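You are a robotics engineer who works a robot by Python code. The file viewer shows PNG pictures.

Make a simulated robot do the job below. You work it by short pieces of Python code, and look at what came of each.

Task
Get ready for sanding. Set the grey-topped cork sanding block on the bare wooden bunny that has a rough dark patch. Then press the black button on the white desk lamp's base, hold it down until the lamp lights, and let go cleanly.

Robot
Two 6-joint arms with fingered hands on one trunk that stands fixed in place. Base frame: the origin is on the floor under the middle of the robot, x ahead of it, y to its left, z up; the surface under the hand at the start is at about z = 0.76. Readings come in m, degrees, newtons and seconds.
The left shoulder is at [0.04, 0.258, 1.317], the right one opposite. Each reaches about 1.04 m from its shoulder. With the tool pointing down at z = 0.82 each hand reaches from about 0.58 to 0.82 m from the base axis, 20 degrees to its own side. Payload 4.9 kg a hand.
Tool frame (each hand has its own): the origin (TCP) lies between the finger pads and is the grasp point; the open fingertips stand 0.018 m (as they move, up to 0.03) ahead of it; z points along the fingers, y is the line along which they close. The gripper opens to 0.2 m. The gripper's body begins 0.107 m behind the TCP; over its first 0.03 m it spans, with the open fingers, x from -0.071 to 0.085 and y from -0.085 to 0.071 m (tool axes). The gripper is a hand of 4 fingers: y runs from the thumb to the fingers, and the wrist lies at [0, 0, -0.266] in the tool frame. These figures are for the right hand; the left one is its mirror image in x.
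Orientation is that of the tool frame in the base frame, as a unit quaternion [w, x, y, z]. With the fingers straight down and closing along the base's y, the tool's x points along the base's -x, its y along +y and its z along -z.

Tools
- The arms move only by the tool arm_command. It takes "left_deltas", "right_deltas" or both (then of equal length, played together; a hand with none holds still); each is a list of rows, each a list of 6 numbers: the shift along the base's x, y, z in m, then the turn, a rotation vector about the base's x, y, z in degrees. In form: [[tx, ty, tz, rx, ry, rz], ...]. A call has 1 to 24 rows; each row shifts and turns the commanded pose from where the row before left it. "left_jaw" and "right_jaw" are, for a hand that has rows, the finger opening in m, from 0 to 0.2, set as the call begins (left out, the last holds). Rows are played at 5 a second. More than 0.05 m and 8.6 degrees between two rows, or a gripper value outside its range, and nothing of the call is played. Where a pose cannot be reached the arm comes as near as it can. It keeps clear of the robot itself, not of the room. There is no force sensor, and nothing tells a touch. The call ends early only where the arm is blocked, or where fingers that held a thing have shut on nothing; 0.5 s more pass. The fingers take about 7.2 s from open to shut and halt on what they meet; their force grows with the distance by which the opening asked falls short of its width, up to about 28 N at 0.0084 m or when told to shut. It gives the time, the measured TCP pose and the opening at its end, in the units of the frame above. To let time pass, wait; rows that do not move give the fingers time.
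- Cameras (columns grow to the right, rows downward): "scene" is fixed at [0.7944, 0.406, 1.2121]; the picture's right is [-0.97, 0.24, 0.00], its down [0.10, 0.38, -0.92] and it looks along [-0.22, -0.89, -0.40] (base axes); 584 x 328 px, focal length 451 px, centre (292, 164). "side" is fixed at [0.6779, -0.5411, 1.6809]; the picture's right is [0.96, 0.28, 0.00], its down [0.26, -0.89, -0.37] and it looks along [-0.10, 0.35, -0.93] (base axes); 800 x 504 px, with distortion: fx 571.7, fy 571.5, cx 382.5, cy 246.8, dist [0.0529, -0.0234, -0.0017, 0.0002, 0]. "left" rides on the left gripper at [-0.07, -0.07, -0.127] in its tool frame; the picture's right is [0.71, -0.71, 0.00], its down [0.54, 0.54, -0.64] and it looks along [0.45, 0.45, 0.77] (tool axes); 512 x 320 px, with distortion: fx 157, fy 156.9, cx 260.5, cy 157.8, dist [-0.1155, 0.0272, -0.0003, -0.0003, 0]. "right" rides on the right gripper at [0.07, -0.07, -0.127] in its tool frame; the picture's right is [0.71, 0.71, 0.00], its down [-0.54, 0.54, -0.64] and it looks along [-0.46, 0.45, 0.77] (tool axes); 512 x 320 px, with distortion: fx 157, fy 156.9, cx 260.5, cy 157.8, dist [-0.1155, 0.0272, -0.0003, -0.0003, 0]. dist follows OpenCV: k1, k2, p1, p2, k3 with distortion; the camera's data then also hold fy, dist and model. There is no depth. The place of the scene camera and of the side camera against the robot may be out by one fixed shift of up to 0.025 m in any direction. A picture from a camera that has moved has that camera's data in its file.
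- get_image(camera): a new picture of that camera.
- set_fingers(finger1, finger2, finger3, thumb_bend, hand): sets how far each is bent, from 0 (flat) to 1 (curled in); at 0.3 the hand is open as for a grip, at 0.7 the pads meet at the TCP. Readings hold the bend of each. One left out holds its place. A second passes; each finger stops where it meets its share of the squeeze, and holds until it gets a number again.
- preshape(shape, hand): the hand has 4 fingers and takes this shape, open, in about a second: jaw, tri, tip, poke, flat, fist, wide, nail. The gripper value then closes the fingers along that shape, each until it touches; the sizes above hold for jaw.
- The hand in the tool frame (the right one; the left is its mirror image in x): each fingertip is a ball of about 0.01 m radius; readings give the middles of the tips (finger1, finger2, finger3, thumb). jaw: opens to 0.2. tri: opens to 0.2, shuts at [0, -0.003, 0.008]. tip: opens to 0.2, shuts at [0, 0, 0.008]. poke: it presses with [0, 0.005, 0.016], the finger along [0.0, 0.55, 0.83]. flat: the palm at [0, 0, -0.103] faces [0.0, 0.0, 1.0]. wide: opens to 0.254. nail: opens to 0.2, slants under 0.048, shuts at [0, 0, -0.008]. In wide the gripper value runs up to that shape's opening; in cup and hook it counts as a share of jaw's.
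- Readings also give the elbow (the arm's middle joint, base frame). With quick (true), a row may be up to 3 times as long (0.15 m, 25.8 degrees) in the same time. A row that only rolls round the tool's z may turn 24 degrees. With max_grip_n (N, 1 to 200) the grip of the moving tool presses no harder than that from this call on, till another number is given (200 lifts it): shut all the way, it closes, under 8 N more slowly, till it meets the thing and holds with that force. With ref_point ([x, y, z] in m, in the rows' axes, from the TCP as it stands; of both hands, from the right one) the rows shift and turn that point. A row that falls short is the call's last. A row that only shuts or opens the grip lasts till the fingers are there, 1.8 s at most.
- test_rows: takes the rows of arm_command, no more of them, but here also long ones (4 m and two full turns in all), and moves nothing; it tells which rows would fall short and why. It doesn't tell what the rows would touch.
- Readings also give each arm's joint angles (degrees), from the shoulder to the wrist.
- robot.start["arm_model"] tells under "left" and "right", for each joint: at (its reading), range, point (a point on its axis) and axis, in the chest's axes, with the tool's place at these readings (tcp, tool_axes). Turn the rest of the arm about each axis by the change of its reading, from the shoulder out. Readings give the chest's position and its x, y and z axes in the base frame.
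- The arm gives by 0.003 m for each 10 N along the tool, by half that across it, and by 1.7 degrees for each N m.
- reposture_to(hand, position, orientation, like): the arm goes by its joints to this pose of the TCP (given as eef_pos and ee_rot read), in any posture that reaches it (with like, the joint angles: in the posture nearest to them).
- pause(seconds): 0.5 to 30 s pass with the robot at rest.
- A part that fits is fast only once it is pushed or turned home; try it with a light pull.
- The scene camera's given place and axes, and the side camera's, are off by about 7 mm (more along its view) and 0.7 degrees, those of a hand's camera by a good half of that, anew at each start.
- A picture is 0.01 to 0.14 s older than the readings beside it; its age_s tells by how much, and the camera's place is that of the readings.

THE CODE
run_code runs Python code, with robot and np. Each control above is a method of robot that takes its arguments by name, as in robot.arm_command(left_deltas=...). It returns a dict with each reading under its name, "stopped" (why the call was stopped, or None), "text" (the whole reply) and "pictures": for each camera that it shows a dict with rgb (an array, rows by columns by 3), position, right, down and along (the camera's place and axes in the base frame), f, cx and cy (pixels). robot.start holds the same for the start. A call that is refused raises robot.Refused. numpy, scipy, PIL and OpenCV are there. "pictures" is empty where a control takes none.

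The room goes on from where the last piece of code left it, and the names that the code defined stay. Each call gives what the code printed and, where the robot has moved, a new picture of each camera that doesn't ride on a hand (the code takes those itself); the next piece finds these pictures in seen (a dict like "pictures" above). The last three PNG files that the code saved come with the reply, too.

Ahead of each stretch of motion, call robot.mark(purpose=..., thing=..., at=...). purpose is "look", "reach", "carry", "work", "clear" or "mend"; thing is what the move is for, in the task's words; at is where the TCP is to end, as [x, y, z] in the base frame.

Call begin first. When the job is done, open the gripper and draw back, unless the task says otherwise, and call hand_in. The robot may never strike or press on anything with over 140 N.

Request:
begin()

```text
The code runs in /workdir/runs/start0.
time_s: 0.0
left_eef_pos: [0.7369, -0.034, 1.1429]
left_ee_rot: [-0.001, 0.228, 0.974, 0.0]
left_width: 0.2
left_shape: jaw
left_bend: [0.3, 0.3, 0.3, 0.3]
left_fingertips: [[-0.1095, 0.0008, 0.0083], [-0.0001, 0.1105, 0.0075], [0.1116, 0.0004, 0.008], [0.0001, -0.1093, 0.0078]]
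left_joint angles: [80.4, -23.5, 0.0, 30.5, 54.2, -145.7, 143.7]
left_elbow: [0.3837, 0.1099, 1.2928]
right_eef_pos: [0.4858, -0.5528, 1.0626]
right_ee_rot: [-0.001, 0.228, 0.974, 0.0]
right_width: 0.1998
right_shape: jaw
right_bend: [0.3, 0.3, 0.3, 0.3]
right_fingertips: [[0.1088, 0.0003, 0.0082], [-0.0003, 0.1094, 0.0082], [-0.1088, -0.0007, 0.0077], [0.0004, -0.1103, 0.0085]]
right_joint angles: [17.9, 66.9, 0.0, 102.2, 130.4, -147.0, 7.8]
right_elbow: [0.1145, -0.6, 1.1884]
chest position: [0.0002, -0.0002, 1.317]
chest axes: [[1.0, 0.0, -0.0001], [0.0, 1.0, 0.0], [0.0001, 0.0, 1.0]]
at 0 s; pictures: scene, side
```

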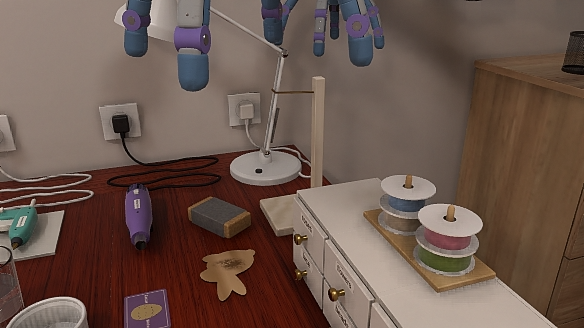

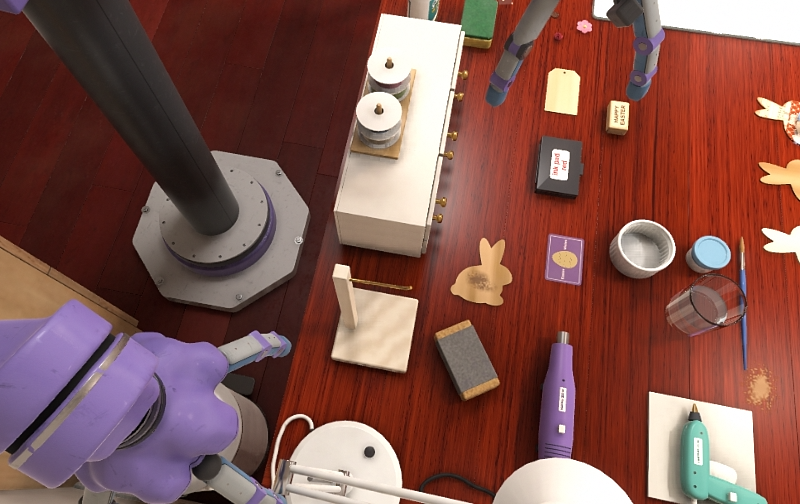

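```python
from PIL import Image
import cv2, json
print(robot.start.keys())
print(robot.start['arm_model'])
P0 = robot.start['pictures']
for k,v in P0.items():
    print(k, {a:(b if a!='rgb' else b.shape) for a,b in v.items()})
def save(img,name,s=1,box=None):
    im=Image.fromarray(img)
    if box: im=im.crop(box)
    im=im.resize((int(im.width*s),int(im.height*s)),Image.LANCZOS)
    im.save(name)
r=robot.get_image(camera='right')
R0=r['pictures']['right']
print({a:(b if a!='rgb' else b.shape) for a,b in R0.items()})
l=robot.get_image(camera='left')
L0=l['pictures']['left']
save(P0['scene']['rgb'],'a.png',2.5)
save(P0['side']['rgb'],'b.png',2)
save(R0['rgb'],'c.png',3)
```

```text
dict_keys(['stopped', 'text', 'time_s', 'left_eef_pos', 'left_ee_rot', 'left_width', 'left_shape', 'left_bend', 'left_fingertips', 'left_joint angles', 'left_elbow', 'right_eef_pos', 'right_ee_rot', 'right_width', 'right_shape', 'right_bend', 'right_fingertips', 'right_joint angles', 'right_elbow', 'chest position', 'chest axes', 'pictures', 'arm_model'])
{'left': {'at': [80.43, -23.49, 0.0, 30.47, 54.25, -145.67, 143.66], 'range': [[-66.0, 170.0], [-23.0, 147.0], [0.0, 0.0], [2.0, 144.0], [-164.0, 164.0], [-164.0, 164.0], [-172.0, 172.0]], 'point': [[0.0399, 0.1817, 0.0], [0.0399, 0.2581, 0.0], [0.1412, 0.2135, -0.0171], [0.3829, 0.1094, -0.0246], [0.5032, 0.059, -0.008], [0.7368, -0.0339, 0.0917], [0.7368, -0.0339, 0.0367]], 'axis': [[0.0, -1.0, 0.0], [0.1662, 0.0, 0.9861], [0.0, 0.0, 0.0], [-0.393, -0.9171, 0.0663], [-0.8638, 0.3435, -0.3687], [-0.8525, -0.1502, 0.5007], [0.0006, 0.0004, 1.0]], 'slides': [False, False, False, False, False, False, False], 'tcp': [0.7367, -0.034, -0.174], 'tool_axes': [[-0.8962, 0.4436, 0.0003], [0.4437, 0.8962, -0.0006], [-0.0006, -0.0004, -1.0]]}, 'right':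 {'at': [17.89, 66.89, 0.0, 102.17, 130.44, -147.02, 7.81], 'range': [[-66.0, 170.0], [-23.0, 147.0], [0.0, 0.0], [2.0, 144.0], [-164.0, 164.0], [-164.0, 164.0], [-172.0, 172.0]], 'point': [[0.0399, -0.1816, 0.0], [0.0399, -0.2581, 0.0], [0.0534, -0.3611, -0.0418], [0.1161, -0.6013, -0.1293], [0.2417, -0.6061, -0.0908], [0.4865, -0.5536, 0.0117], [0.4865, -0.5536, -0.0433]], 'axis': [[0.0, -1.0, 0.0], [-0.9516, 0.0, -0.3073], [0.0, 0.0, 0.0], [-0.2826, -0.3924, 0.8753], [0.9048, 0.1939, 0.3791], [0.8212, -0.2752, -0.4999], [0.0003, 0.0, -1.0]], 'slides': [False, False, False, False, False, False, False], 'tcp': [0.4866, -0.5536, -0.254], 'tool_axes': [[-0.8962, 0.4437, -0.0003], [0.4437, 0.8962, 0.0001], [0.0003, 0.0, -1.0]]}}
scene {'position': array([0.7944, 0.406 , 1.2121]), 'right': array([-0.9707,  0.2402,  0.    ]), 'down': array([ 0.095 ,  0.3837, -0.9186]), 'along': array([-0.2207, -0.8917, -0.3953]), 'f': 450.6, 'cx': 292.0, 'cy': 164.0, 'age_s': 0.047, 'rgb': (328, 584, 3)}
right {'position': array([ 0.3925, -0.585 ,  1.189 ]), 'right': array([-3.198e-01,  9.475e-01, -4.000e-04]), 'down': array([0.7258, 0.2452, 0.6427]), 'along': array([ 0.6091,  0.2052, -0.7661]), 'f': 157.0, 'cx': 260.5, 'cy': 157.8, 'fy': 156.9, 'dist': array([-0.1155,  0.0272, -0.0003, -0.0003,  0.    ]), 'model': 'radial', 'age_s': 0.029, 'rgb': (320, 512, 3)}
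left {'position': array([ 0.7677, -0.1267,  1.2704]), 'right': array([-0.9475, -0.3196,  0.0013]), 'down': array([-0.2439,  0.7257,  0.6435]), 'along': array([-0.2066,  0.6094, -0.7655]), 'f': 157.0, 'cx': 260.5, 'cy': 157.8, 'fy': 156.9, 'dist': array([-0.1155,  0.0272, -0.0003, -0.0003,  0.    ]), 'model': 'radial', 'age_s': 0.032, 'rgb': (320, 512, 3)}
side {'position': array([ 0.6779, -0.5411,  1.6809]), 'right': array([0.9587, 0.2844, 0.    ]), 'down': array([ 0.2644, -0.8911, -0.3689]), 'along': array([-0.1049,  0.3537, -0.9295]), 'f': 571.7, 'cx': 382.5, 'cy': 246.8, 'fy': 571.5, 'dist': array([ 0.0529, -0.0234, -0.0017,  0.0002,  0.    ]), 'model': 'radial', 'age_s': 0.05, 'rgb': (504, 800, 3)}
{'position': array([ 0.3925, -0.585 ,  1.189 ]), 'right': array([-3.198e-01,  9.475e-01, -4.000e-04]), 'down': array([0.7258, 0.2452, 0.6427]), 'along': array([ 0.6091,  0.2052, -0.7661]), 'f': 157.0, 'cx': 260.5, 'cy': 157.8, 'fy': 156.9, 'dist': array([-0.1155,  0.0272, -0.0003, -0.0003,  0.    ]), 'model': 'radial', 'age_s': 0.029, 'rgb': (320, 512, 3)}
at 0 s; pictures: a.png, b.png, c.png
```

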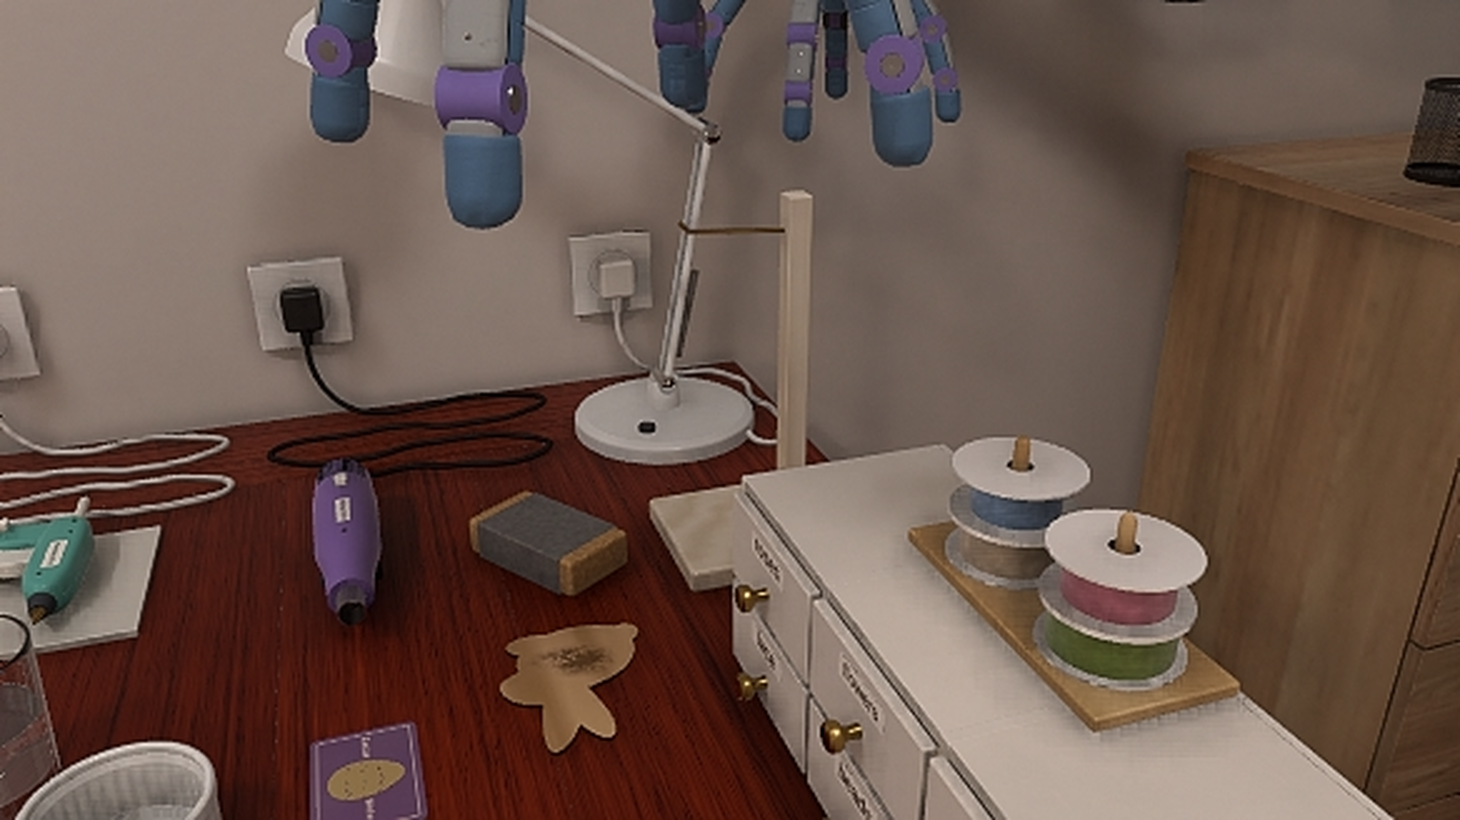

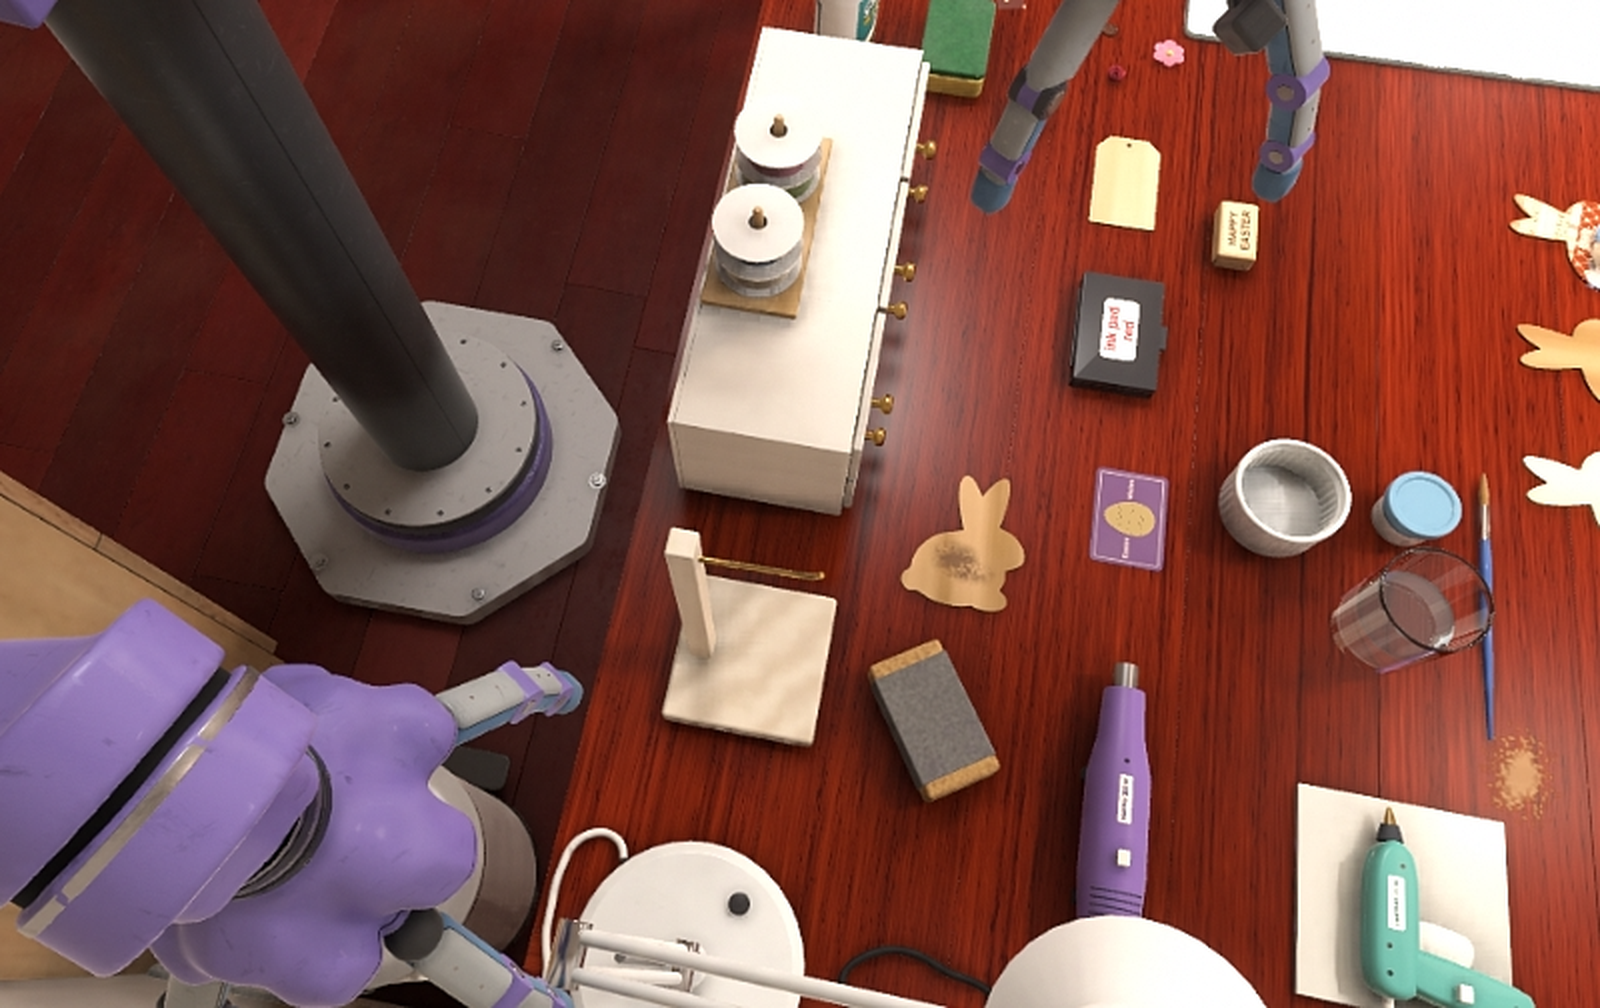

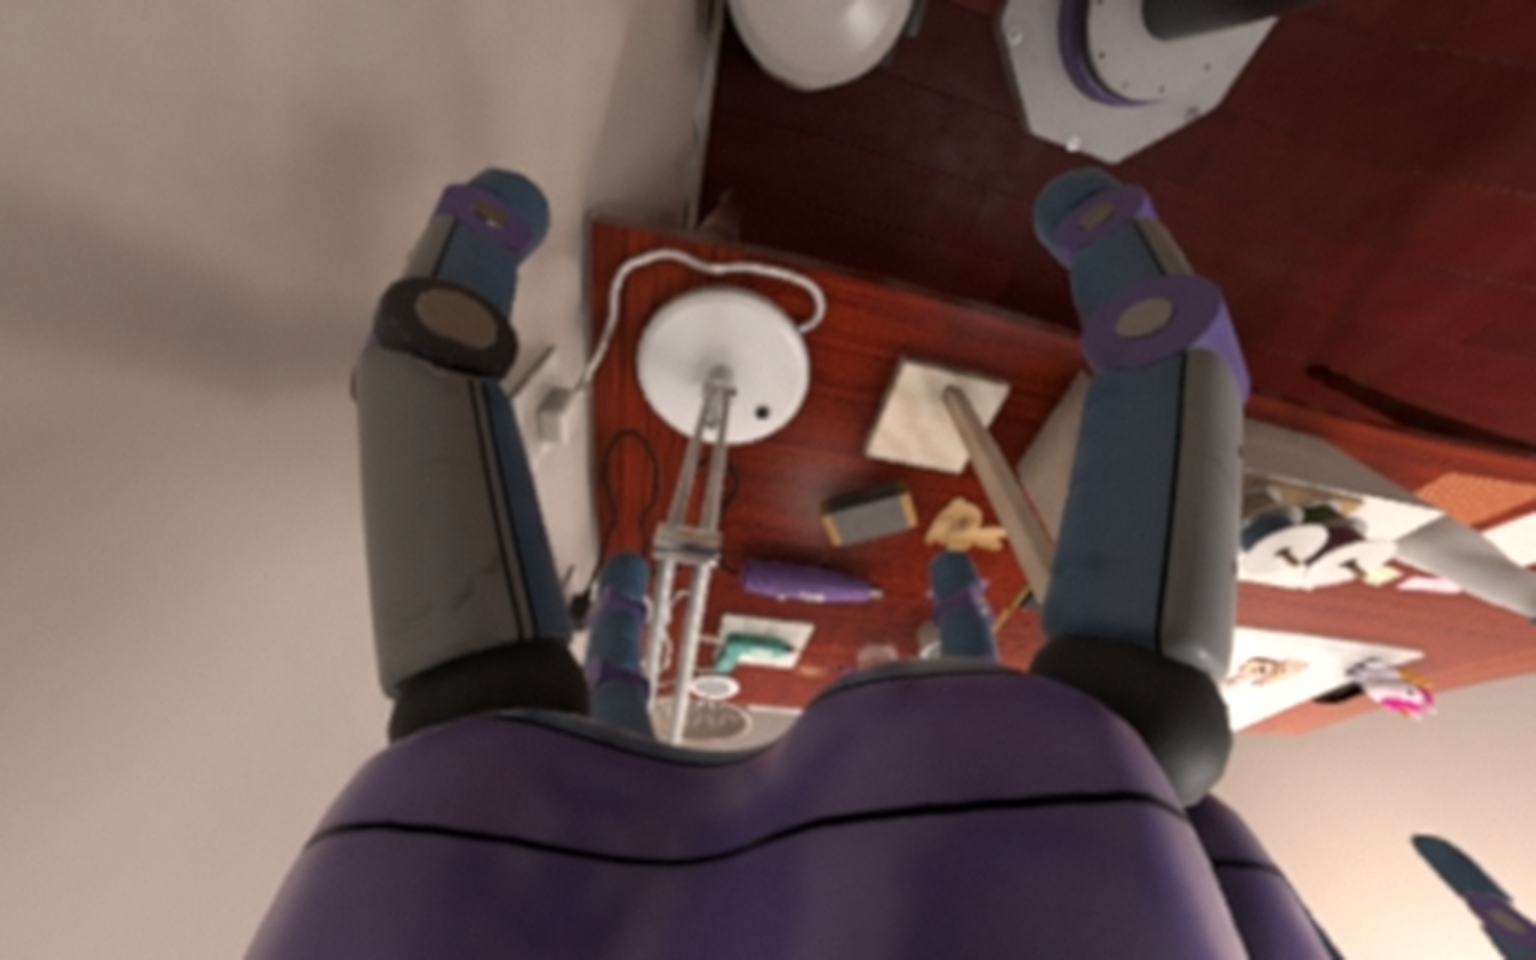

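```python
save(L0['rgb'],'a.png',3)
save(P0['side']['rgb'],'b.png',5,(310,220,590,504))
save(P0['scene']['rgb'],'c.png',6,(170,130,350,320))
```

```text
at 0 s; pictures: a.png, b.png, c.png
```

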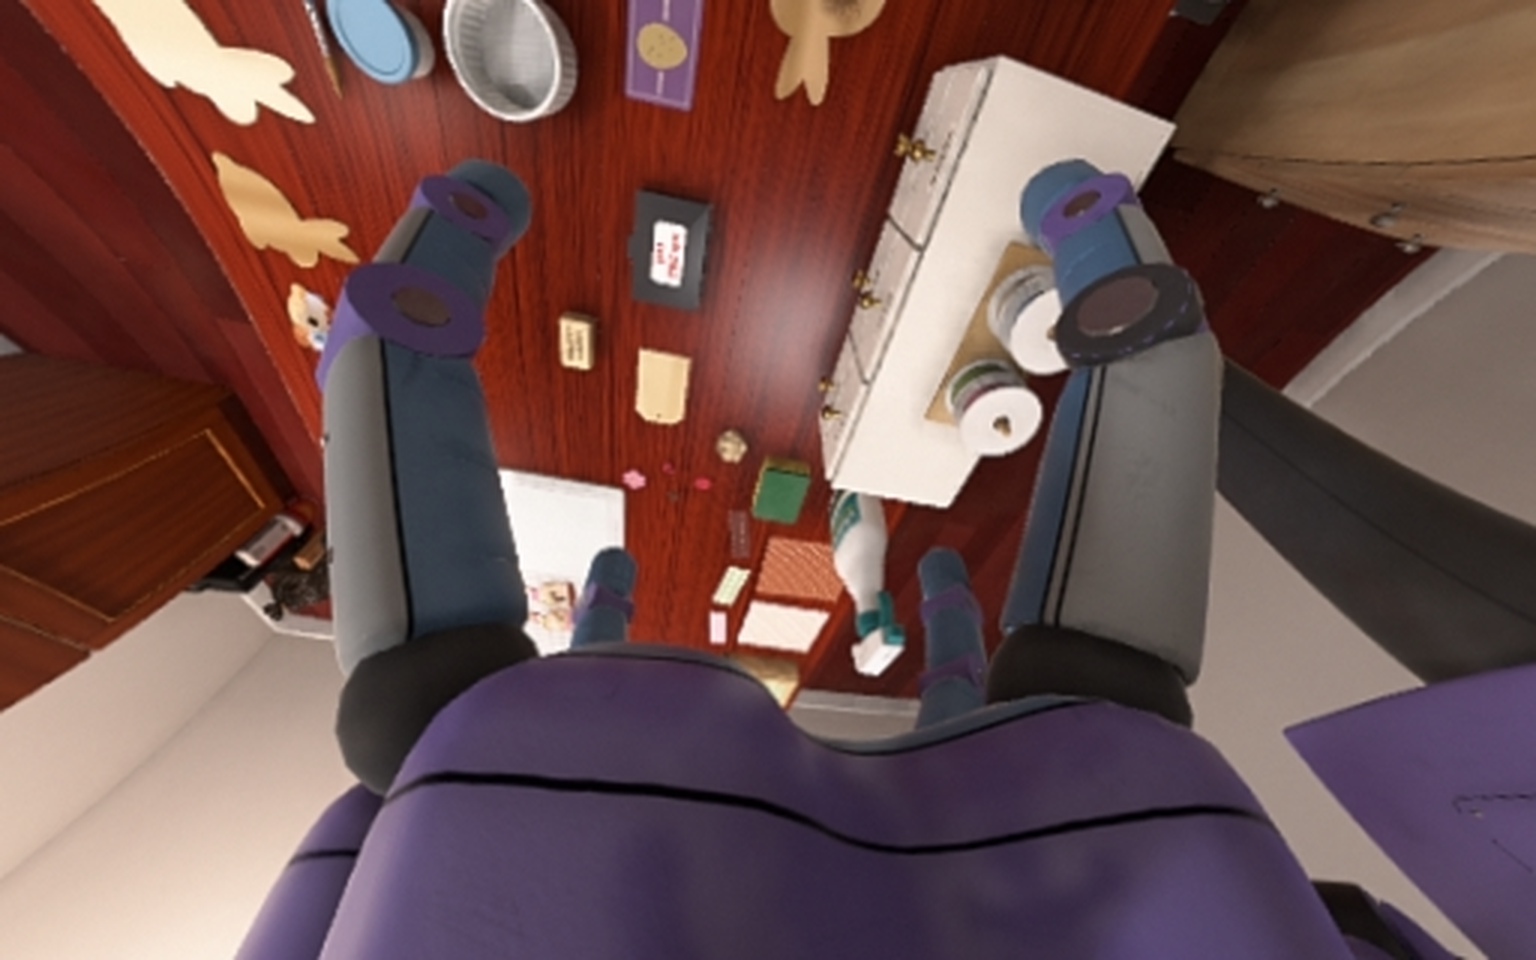

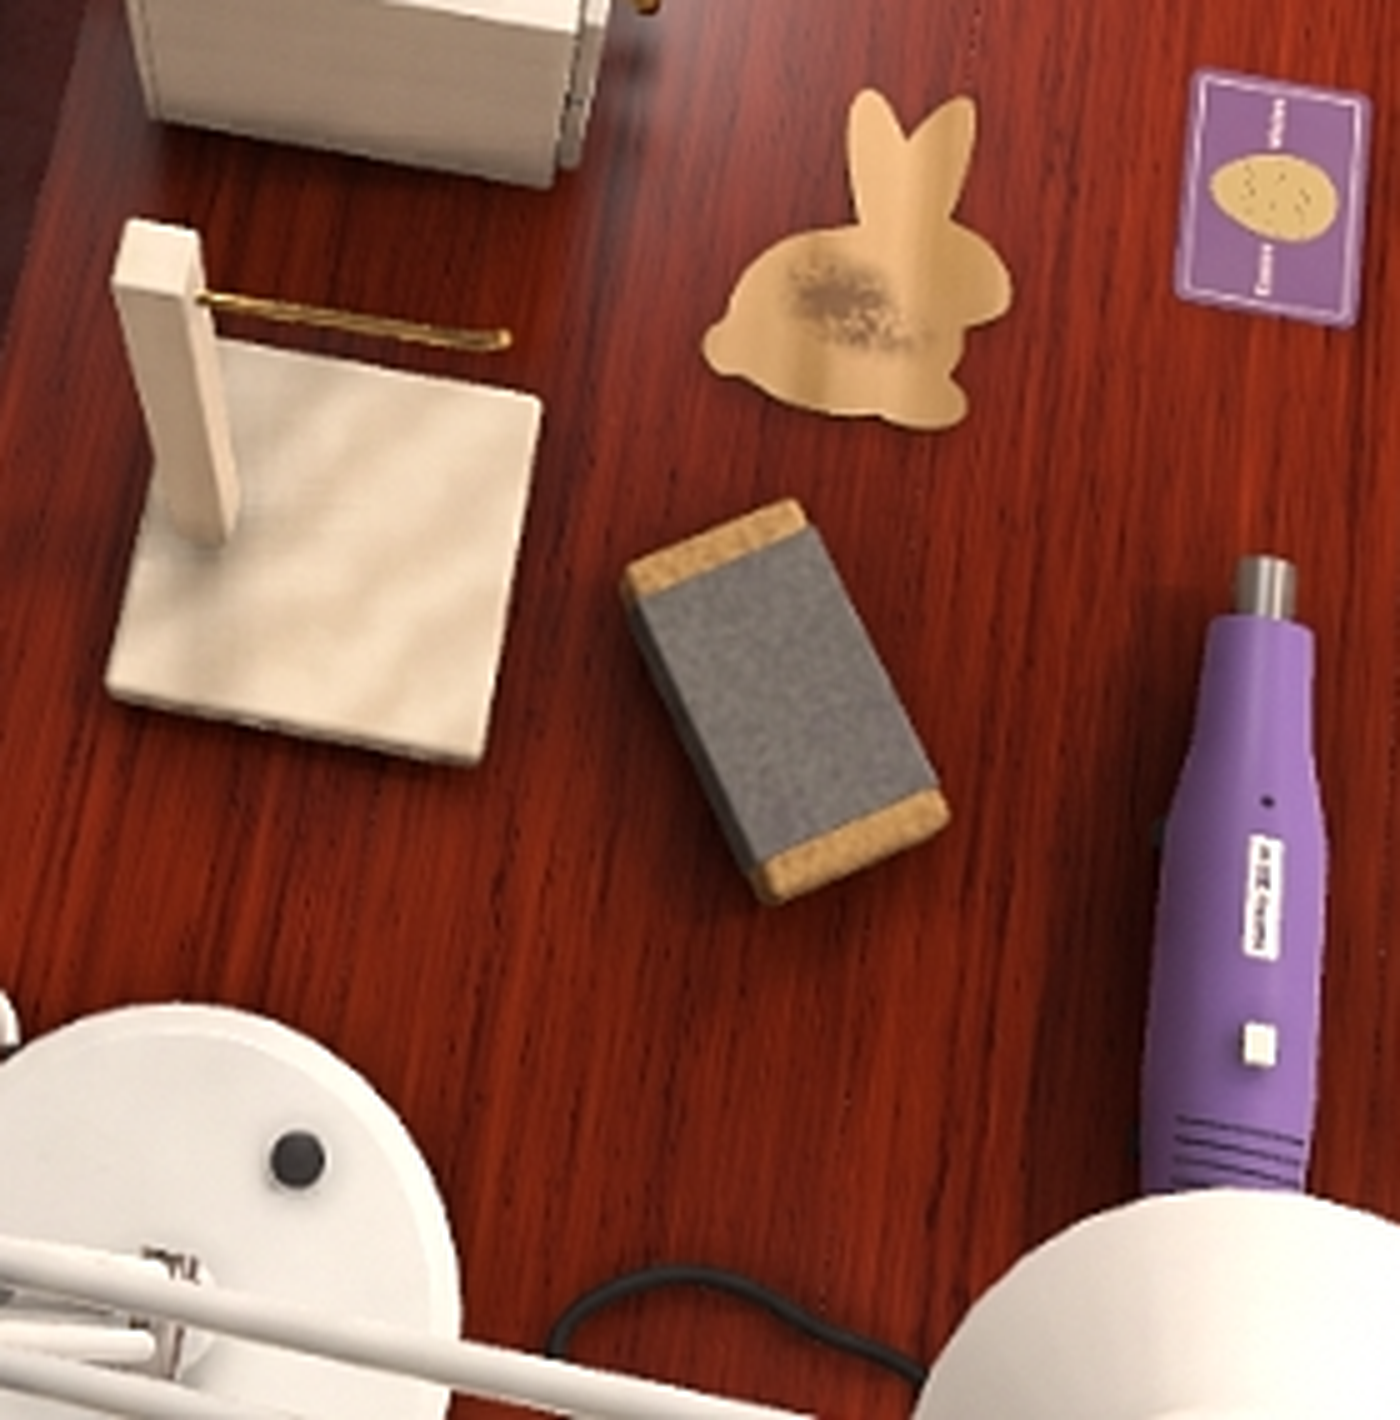

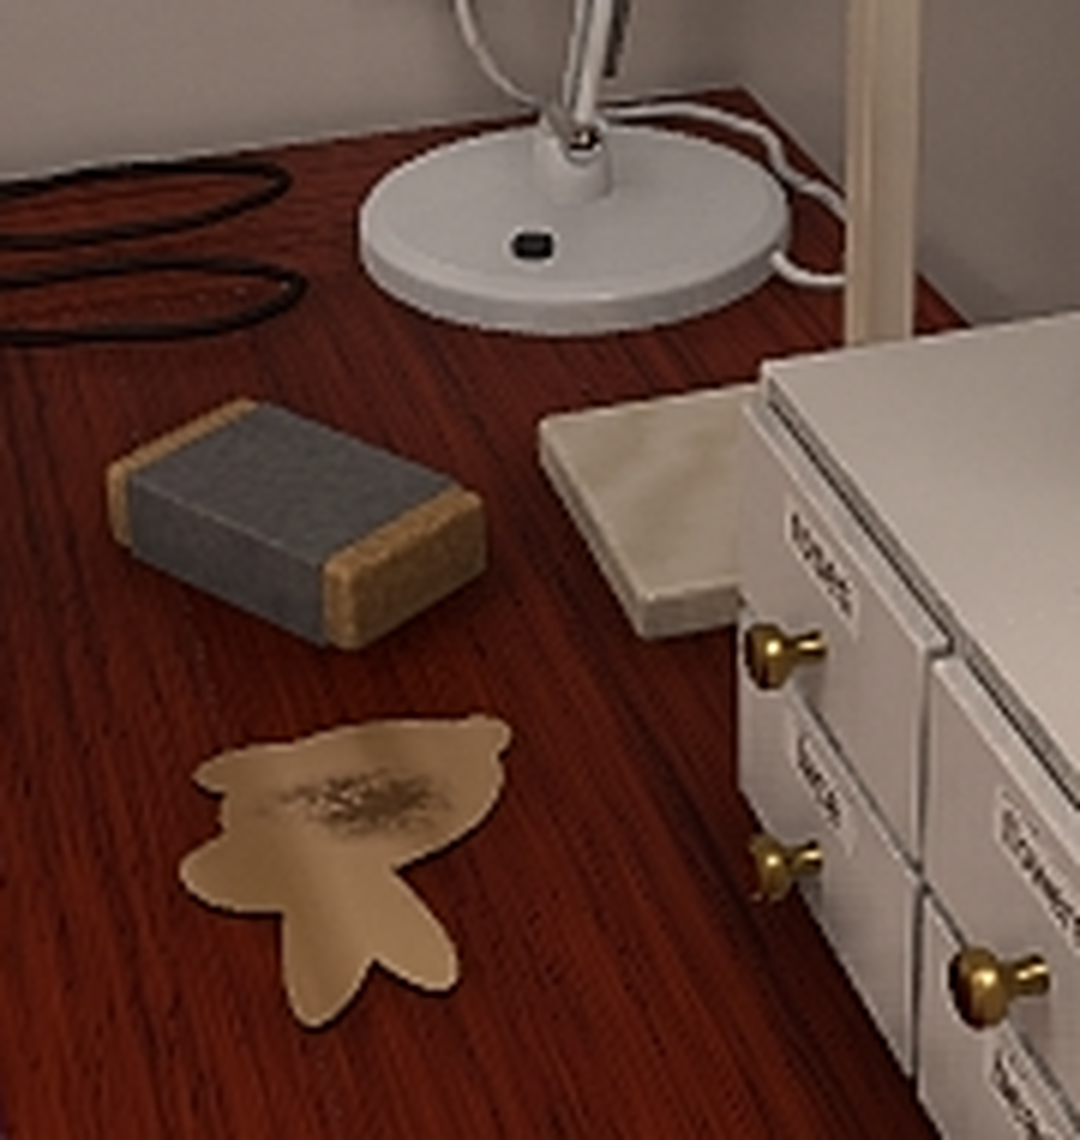

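```python
from scipy.spatial.transform import Rotation as Rot
def ray(c,u,v):
    K=np.array([[c['f'],0,c['cx']],[0,c.get('fy',c['f']),c['cy']],[0,0,1.]])
    d=np.array(c.get('dist',np.zeros(5)),float)
    p=cv2.undistortPointsIter(np.array([[[u,v]]],float),K,d,None,None,(3,100,1e-9))[0,0]
    w=p[0]*np.array(c['right'])+p[1]*np.array(c['down'])+np.array(c['along'])
    return np.array(c['position'],float),w/np.linalg.norm(w)
def proj(c,X):
    X=np.atleast_2d(X)-np.array(c['position'])
    Y=np.c_[X@c['right'],X@c['down'],X@c['along']]
    K=np.array([[c['f'],0,c['cx']],[0,c.get('fy',c['f']),c['cy']],[0,0,1.]])
    d=np.array(c.get('dist',np.zeros(5)),float)
    return cv2.projectPoints(Y,np.zeros(3),np.zeros(3),K,d)[0][:,0]
def onz(c,u,v,z):
    o,d=ray(c,u,v); return o+d*(z-o[2])/d[2]
def tri(*obs):
    A=np.zeros((3,3));b=np.zeros(3);rs=[]
    for c,u,v in obs:
        o,d=ray(c,u,v);M=np.eye(3)-np.outer(d,d);A+=M;b+=M@o;rs.append((o,M))
    X=np.linalg.solve(A,b)
    return X.round(4),[round(float(np.linalg.norm(M@(X-o))),4) for o,M in rs]
S,C=P0['side'],P0['scene']
s5=lambda x,y:(S,310+x/5,220+y/5)
c6=lambda x,y:(C,170+x/6,130+y/6)
s2=lambda x,y:(S,x/2,y/2)
c25=lambda x,y:(C,x/2.5,y/2.5)
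r3=lambda x,y:(R0,x/3,y/3)
l3=lambda x,y:(L0,x/3,y/3)
pts={
'button':[s5(297,1158),c6(533,239),r3(762,412)],
'earL':[s5(868,88),c6(447,988),l3(815,104)],
'earR':[s5(968,95),c6(312,1024),l3(780,100)],
'earV':[s5(908,138),c6(373,958),l3(803,84)],
'tail':[s5(702,352),c6(505,722)],
'blkA':[s5(795,497),c6(340,565),r3(916,521)],
'blkB':[s5(622,572),c6(485,492),r3(908,487)],
'blkC':[s5(775,902),c6(245,398),r3(823,515)],
'blkD':[s5(952,815),c6(108,468),r3(834,547)],
'standbase1':[s5(541,398),c6(642,595),r3(961,472)],
'standbase2':[s5(482,755),c6(540,425),r3(866,456)],
'standtop':[s5(157,255),c25(796,194)],
'hooktip':[s5(505,338),c25(682,223)],
'drawer_c1':[s2(851,452),c25(742,478),l3(1001,56)],
'drawer_c2':[s2(668,422),c25(945,446),l3(1175,126)],
'spindle1':[s2(758,212),c25(1022,440)],
'spindle2':[s2(779,119),c25(1128,515),l3(1004,428)],
'lampelbow':[s2(565,965),c25(712,131),r3(688,545)],
'nozzle':[s2(1127,663),c25(352,610),r3(882,594)],
}
for k,o in pts.items():
    print(k,tri(*o[:2]), tri(*o) if len(o)>2 else '', tri(o[0],o[2]) if len(o)>2 else '')
save(R0['rgb'],'a.png',8,(200,80,360,240))
```

```text
button (array([ 0.6472, -0.5161,  0.797 ]), [0.0037, 0.0037]) (array([ 0.6447, -0.5198,  0.7919]), [0.0068, 0.0037, 0.0054]) (array([ 0.6505, -0.5177,  0.7728]), [0.0018, 0.0018])
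earL (array([ 0.7355, -0.1296,  0.7724]), [0.0015, 0.0015]) (array([ 0.7368, -0.1327,  0.7719]), [0.0029, 0.0034, 0.0048]) (array([ 0.7382, -0.1359,  0.7847]), [0.0021, 0.0021])
earR (array([ 0.7689, -0.123 ,  0.7735]), [0.0013, 0.0013]) (array([ 0.769 , -0.126 ,  0.7731]), [0.003, 0.0022, 0.0036]) (array([ 0.769 , -0.1295,  0.7873]), [0.0002, 0.0002])
earV (array([ 0.7522, -0.1442,  0.7734]), [0.0018, 0.0018]) (array([ 0.753 , -0.1455,  0.7732]), [0.0016, 0.0028, 0.0022]) (array([ 0.7541, -0.1468,  0.7786]), [0.0005, 0.0005])
tail (array([ 0.7034, -0.238 ,  0.7734]), [0.002, 0.002])  
blkA (array([ 0.7426, -0.2859,  0.8028]), [0.0014, 0.0014]) (array([ 0.7396, -0.2907,  0.7926]), [0.0088, 0.0064, 0.0105]) (array([ 0.748 , -0.2782,  0.7665]), [0.0029, 0.0029])
blkB (array([ 0.6953, -0.3236,  0.8   ]), [0.0028, 0.0028]) (array([ 0.692 , -0.3281,  0.7912]), [0.0087, 0.0053, 0.0091]) (array([ 0.6997, -0.3174,  0.7657]), [0.002, 0.002])
blkC (array([ 0.7631, -0.4072,  0.7993]), [0.0037, 0.0037]) (array([ 0.761 , -0.4091,  0.7934]), [0.0068, 0.0042, 0.0065]) (array([ 0.7693, -0.4037,  0.7748]), [0.0001, 0.0001])
blkD (array([ 0.8085, -0.3674,  0.8003]), [0.0034, 0.0034]) (array([ 0.8076, -0.3716,  0.7941]), [0.0072, 0.0039, 0.0061]) (array([ 0.8162, -0.366 ,  0.7783]), [0.003, 0.003])
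standbase1 (array([ 0.6564, -0.2726,  0.7876]), [0.0024, 0.0024]) (array([ 0.6543, -0.2759,  0.7817]), [0.0063, 0.0035, 0.0058]) (array([ 0.6591, -0.2673,  0.7641]), [0.0014, 0.0014])
standbase2 (array([ 0.6677, -0.388 ,  0.7866]), [0.0036, 0.0036]) (array([ 0.6664, -0.3917,  0.782 ]), [0.0062, 0.0037, 0.0045]) (array([ 0.6719, -0.3872,  0.7673]), [0.0021, 0.0021])
standtop (array([ 0.5651, -0.3398,  1.0398]), [0.0026, 0.0026])  
hooktip (array([ 0.6485, -0.3321,  1.0263]), [0.0032, 0.0032])  
drawer_c1 (array([ 0.6401, -0.1934,  0.9001]), [0.0016, 0.0016]) (array([ 0.642 , -0.1959,  0.8995]), [0.0022, 0.0041, 0.0052]) (array([ 0.6447, -0.1969,  0.9037]), [0.0031, 0.0031])
drawer_c2 (array([ 0.5005, -0.2076,  0.899 ]), [0.0026, 0.0026]) (array([ 0.5027, -0.2097,  0.897 ]), [0.0017, 0.0058, 0.0066]) (array([ 0.5057, -0.2104,  0.8967]), [0.0038, 0.0038])
spindle1 (array([ 0.5287, -0.0593,  0.9734]), [0.0011, 0.0011])  
spindle2 (array([0.5207, 0.0245, 0.974 ]), [0.0007, 0.0007]) (array([0.5226, 0.0209, 0.9691]), [0.0058, 0.0058, 0.0107]) (array([0.5237, 0.0219, 0.965 ]), [0.008, 0.008])
lampelbow (array([ 0.575 , -0.5753,  1.0452]), [0.0071, 0.0071]) (array([ 0.5731, -0.5748,  1.0414]), [0.0085, 0.0069, 0.005]) (array([ 0.5795, -0.5749,  1.0302]), [0.0026, 0.0026])
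nozzle (array([ 0.8867, -0.2622,  0.8   ]), [0.0023, 0.0023]) (array([ 0.8858, -0.2648,  0.7926]), [0.0067, 0.0045, 0.0076]) (array([ 0.8959, -0.2556,  0.7745]), [0.0017, 0.0017])
at 0 s; pictures: a.png
```

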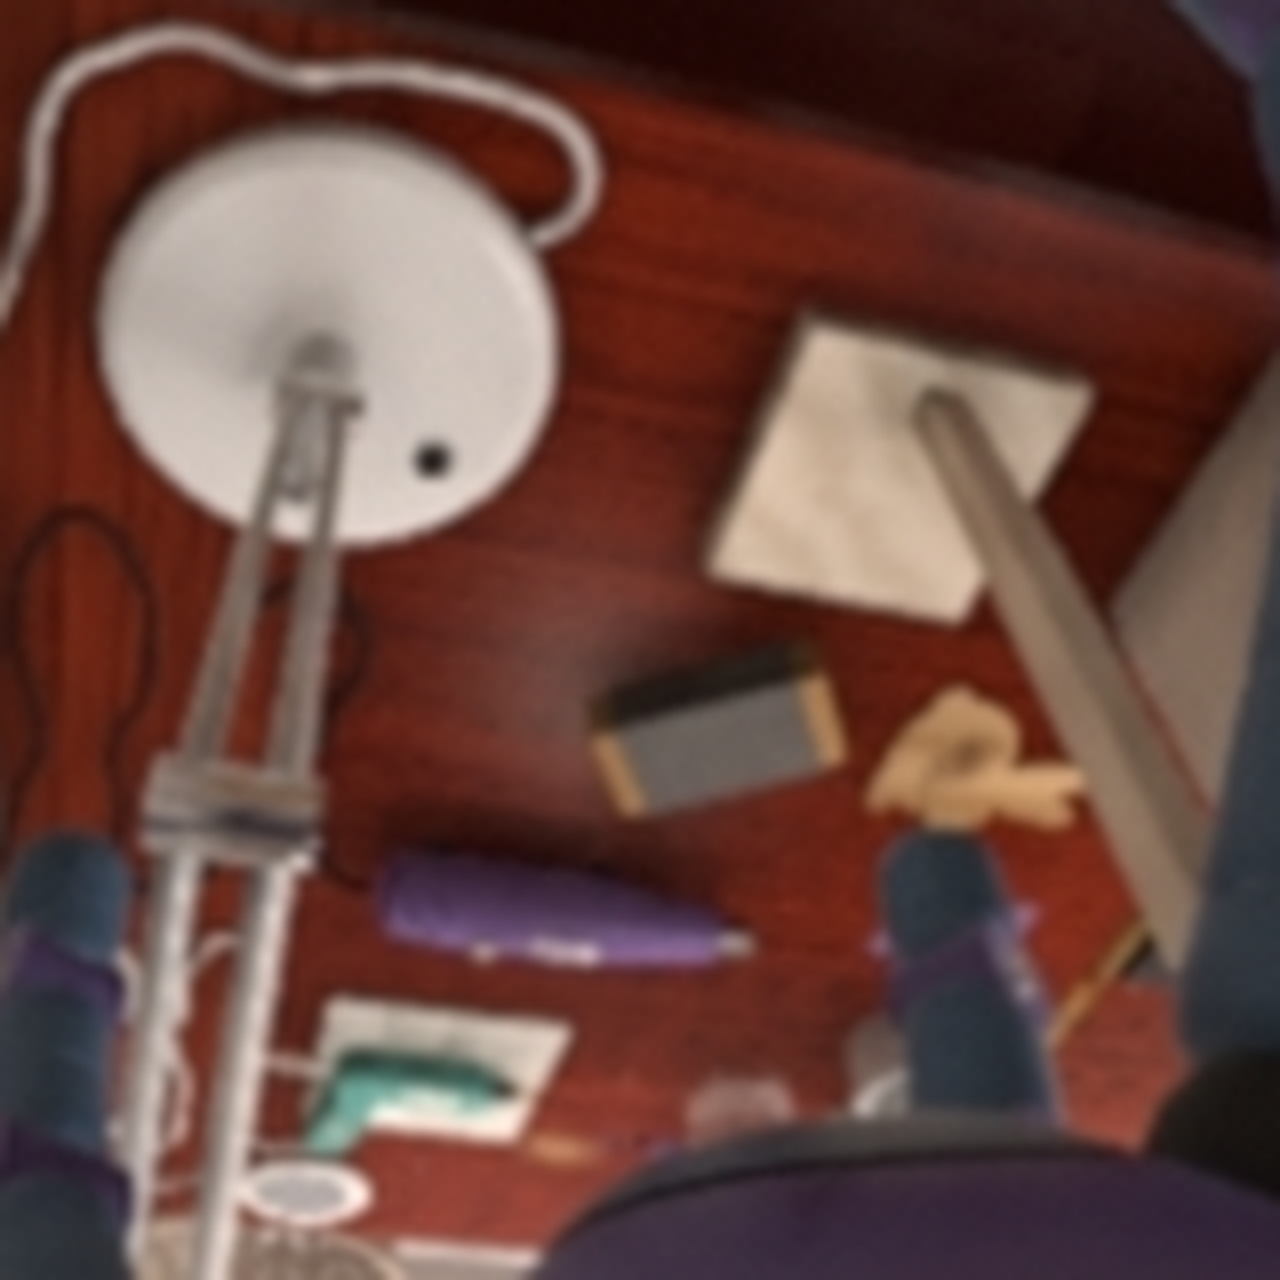

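```python
def Rq(q): return Rot.from_quat([q[1],q[2],q[3],q[0]]).as_matrix()
def tips(rd,h): return np.array(rd[h+'_eef_pos'])+np.array(rd[h+'_fingertips'])@Rq(rd[h+'_ee_rot']).T
st=robot.start
TL,TR=tips(st,'left'),tips(st,'right')
print(TL,TR)
def ov(c,P,name,s,box,rad=None):
    im=Image.fromarray(c['rgb']).crop(box); im=np.array(im.resize((int(im.width*s),int(im.height*s)),Image.BICUBIC))
    P=np.atleast_2d(P)
    if len(P[0]):
      for i,(X,p) in enumerate(zip(P,proj(c,P))):
        q=(int((p[0]-box[0])*s),int((p[1]-box[1])*s))
        if abs(q[0])>5000 or abs(q[1])>5000: continue
        r=3 if rad is None else int(abs(rad*c['f']/((X-c['position'])@c['along'])*s))
        cv2.circle(im,q,r,(0,255,0),1); cv2.putText(im,str(i),q,0,0.5,(255,255,0),1)
    Image.fromarray(im).save(name)
A=np.r_[TL,TR]
print(proj(C,A));print(proj(S,A))
ov(C,A,'a.png',5,(100,0,400,110),0.01)
ov(S,A,'b.png',6,(460,0,690,130),0.01)
ov(S,np.r_[A,[[0,0,0]]],'c.png',4,(110,130,340,504),0.01)
```

```text
[[ 0.83536173 -0.08188098  1.13438649]
 [ 0.7860205   0.06497816  1.13534947]
 [ 0.63705735  0.01589581  1.13511709]
 [ 0.68828233 -0.13189586  1.13515002]] [[ 0.38842166 -0.50423649  1.05461168]
 [ 0.53461012 -0.454896    1.05434958]
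 [ 0.58296985 -0.60171471  1.05468853]
 [ 0.43646829 -0.65145849  1.05415106]]
[[137.15370208  53.57960842]
 [193.13826476  82.07053717]
 [356.40160242  61.53910281]
 [269.87529664  40.86333589]
 [374.04900422  50.2842843 ]
 [315.0495038   57.31287212]
 [275.53284052  46.75163661]
 [330.8293442   41.55721908]]
[[631.84638729  99.64604328]
 [608.53625695  -7.45180084]
 [479.87492363  -2.95348526]
 [494.12193224 104.89446167]
 [136.10869575 358.80290873]
 [279.47351561 352.99750507]
 [272.99700537 509.47452208]
 [113.97634202 517.78815189]]
at 0 s; pictures: a.png, b.png, c.png
```

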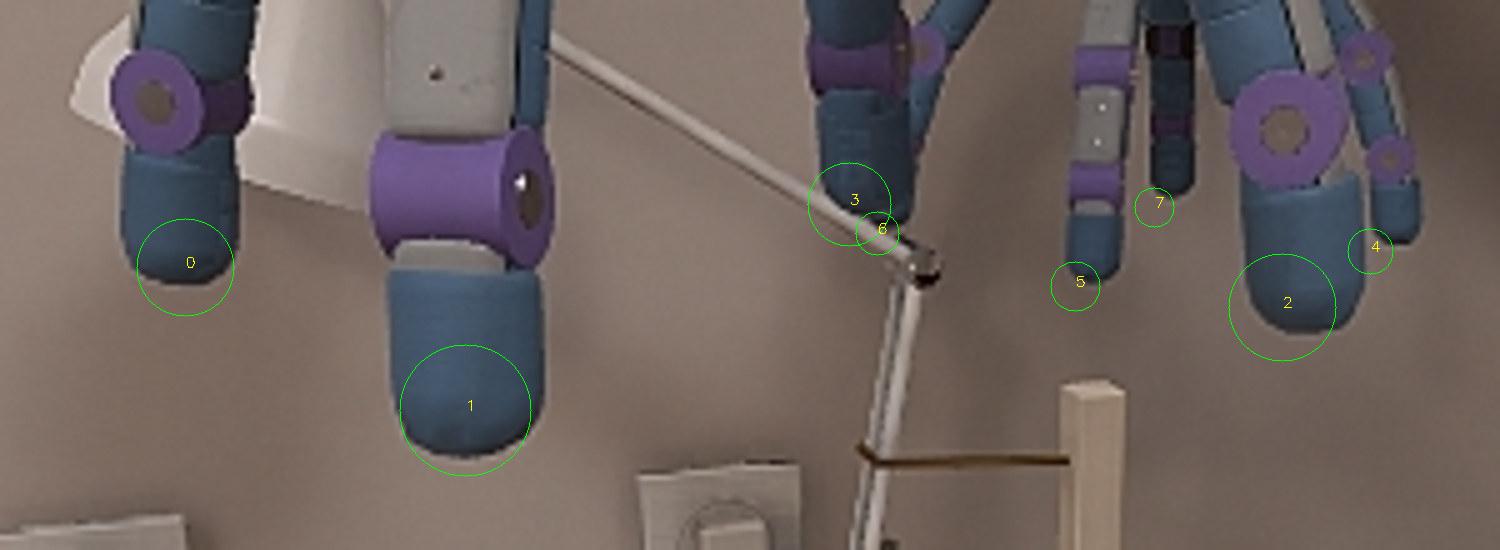

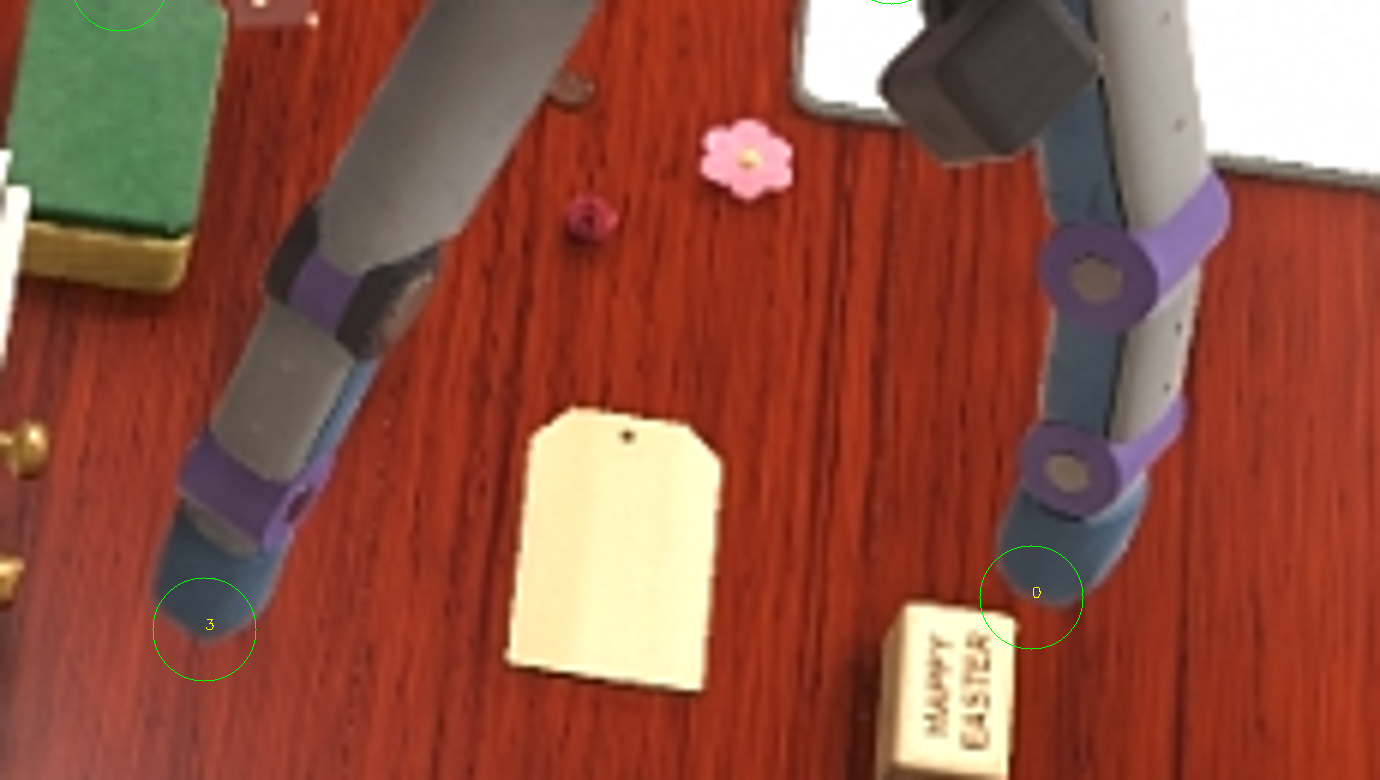

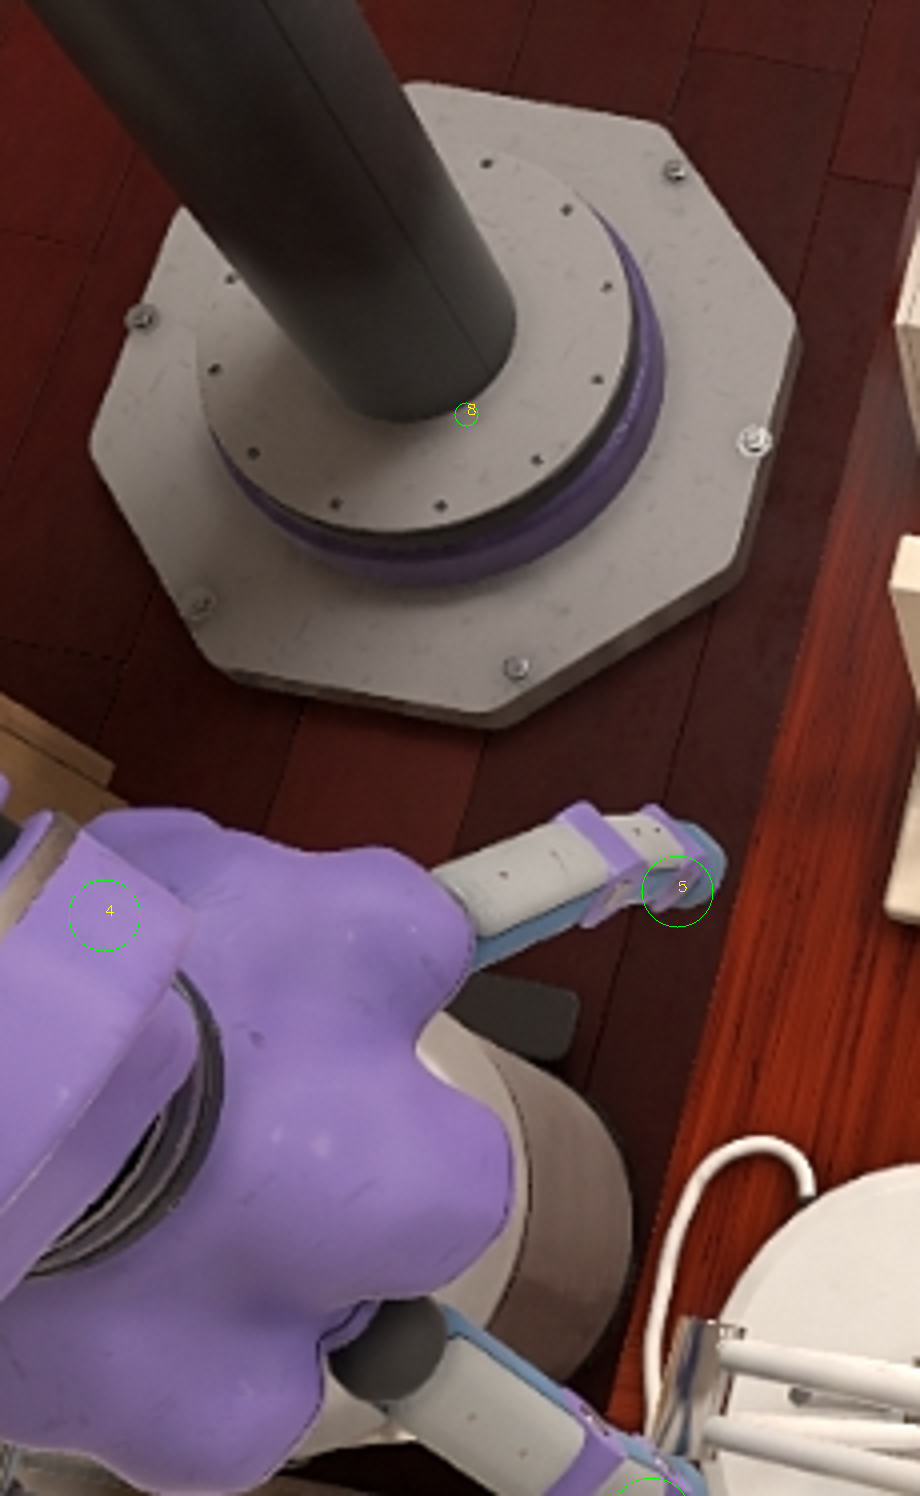

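```python
ov(R0,TR,'a.png',4,(120,30,420,250),0.01)
ov(L0,TL,'b.png',4,(120,0,420,250),0.01)
save(S['rgb'],'c.png',4,(430,0,800,300))
```

```text
at 0 s; pictures: a.png, b.png, c.png
```

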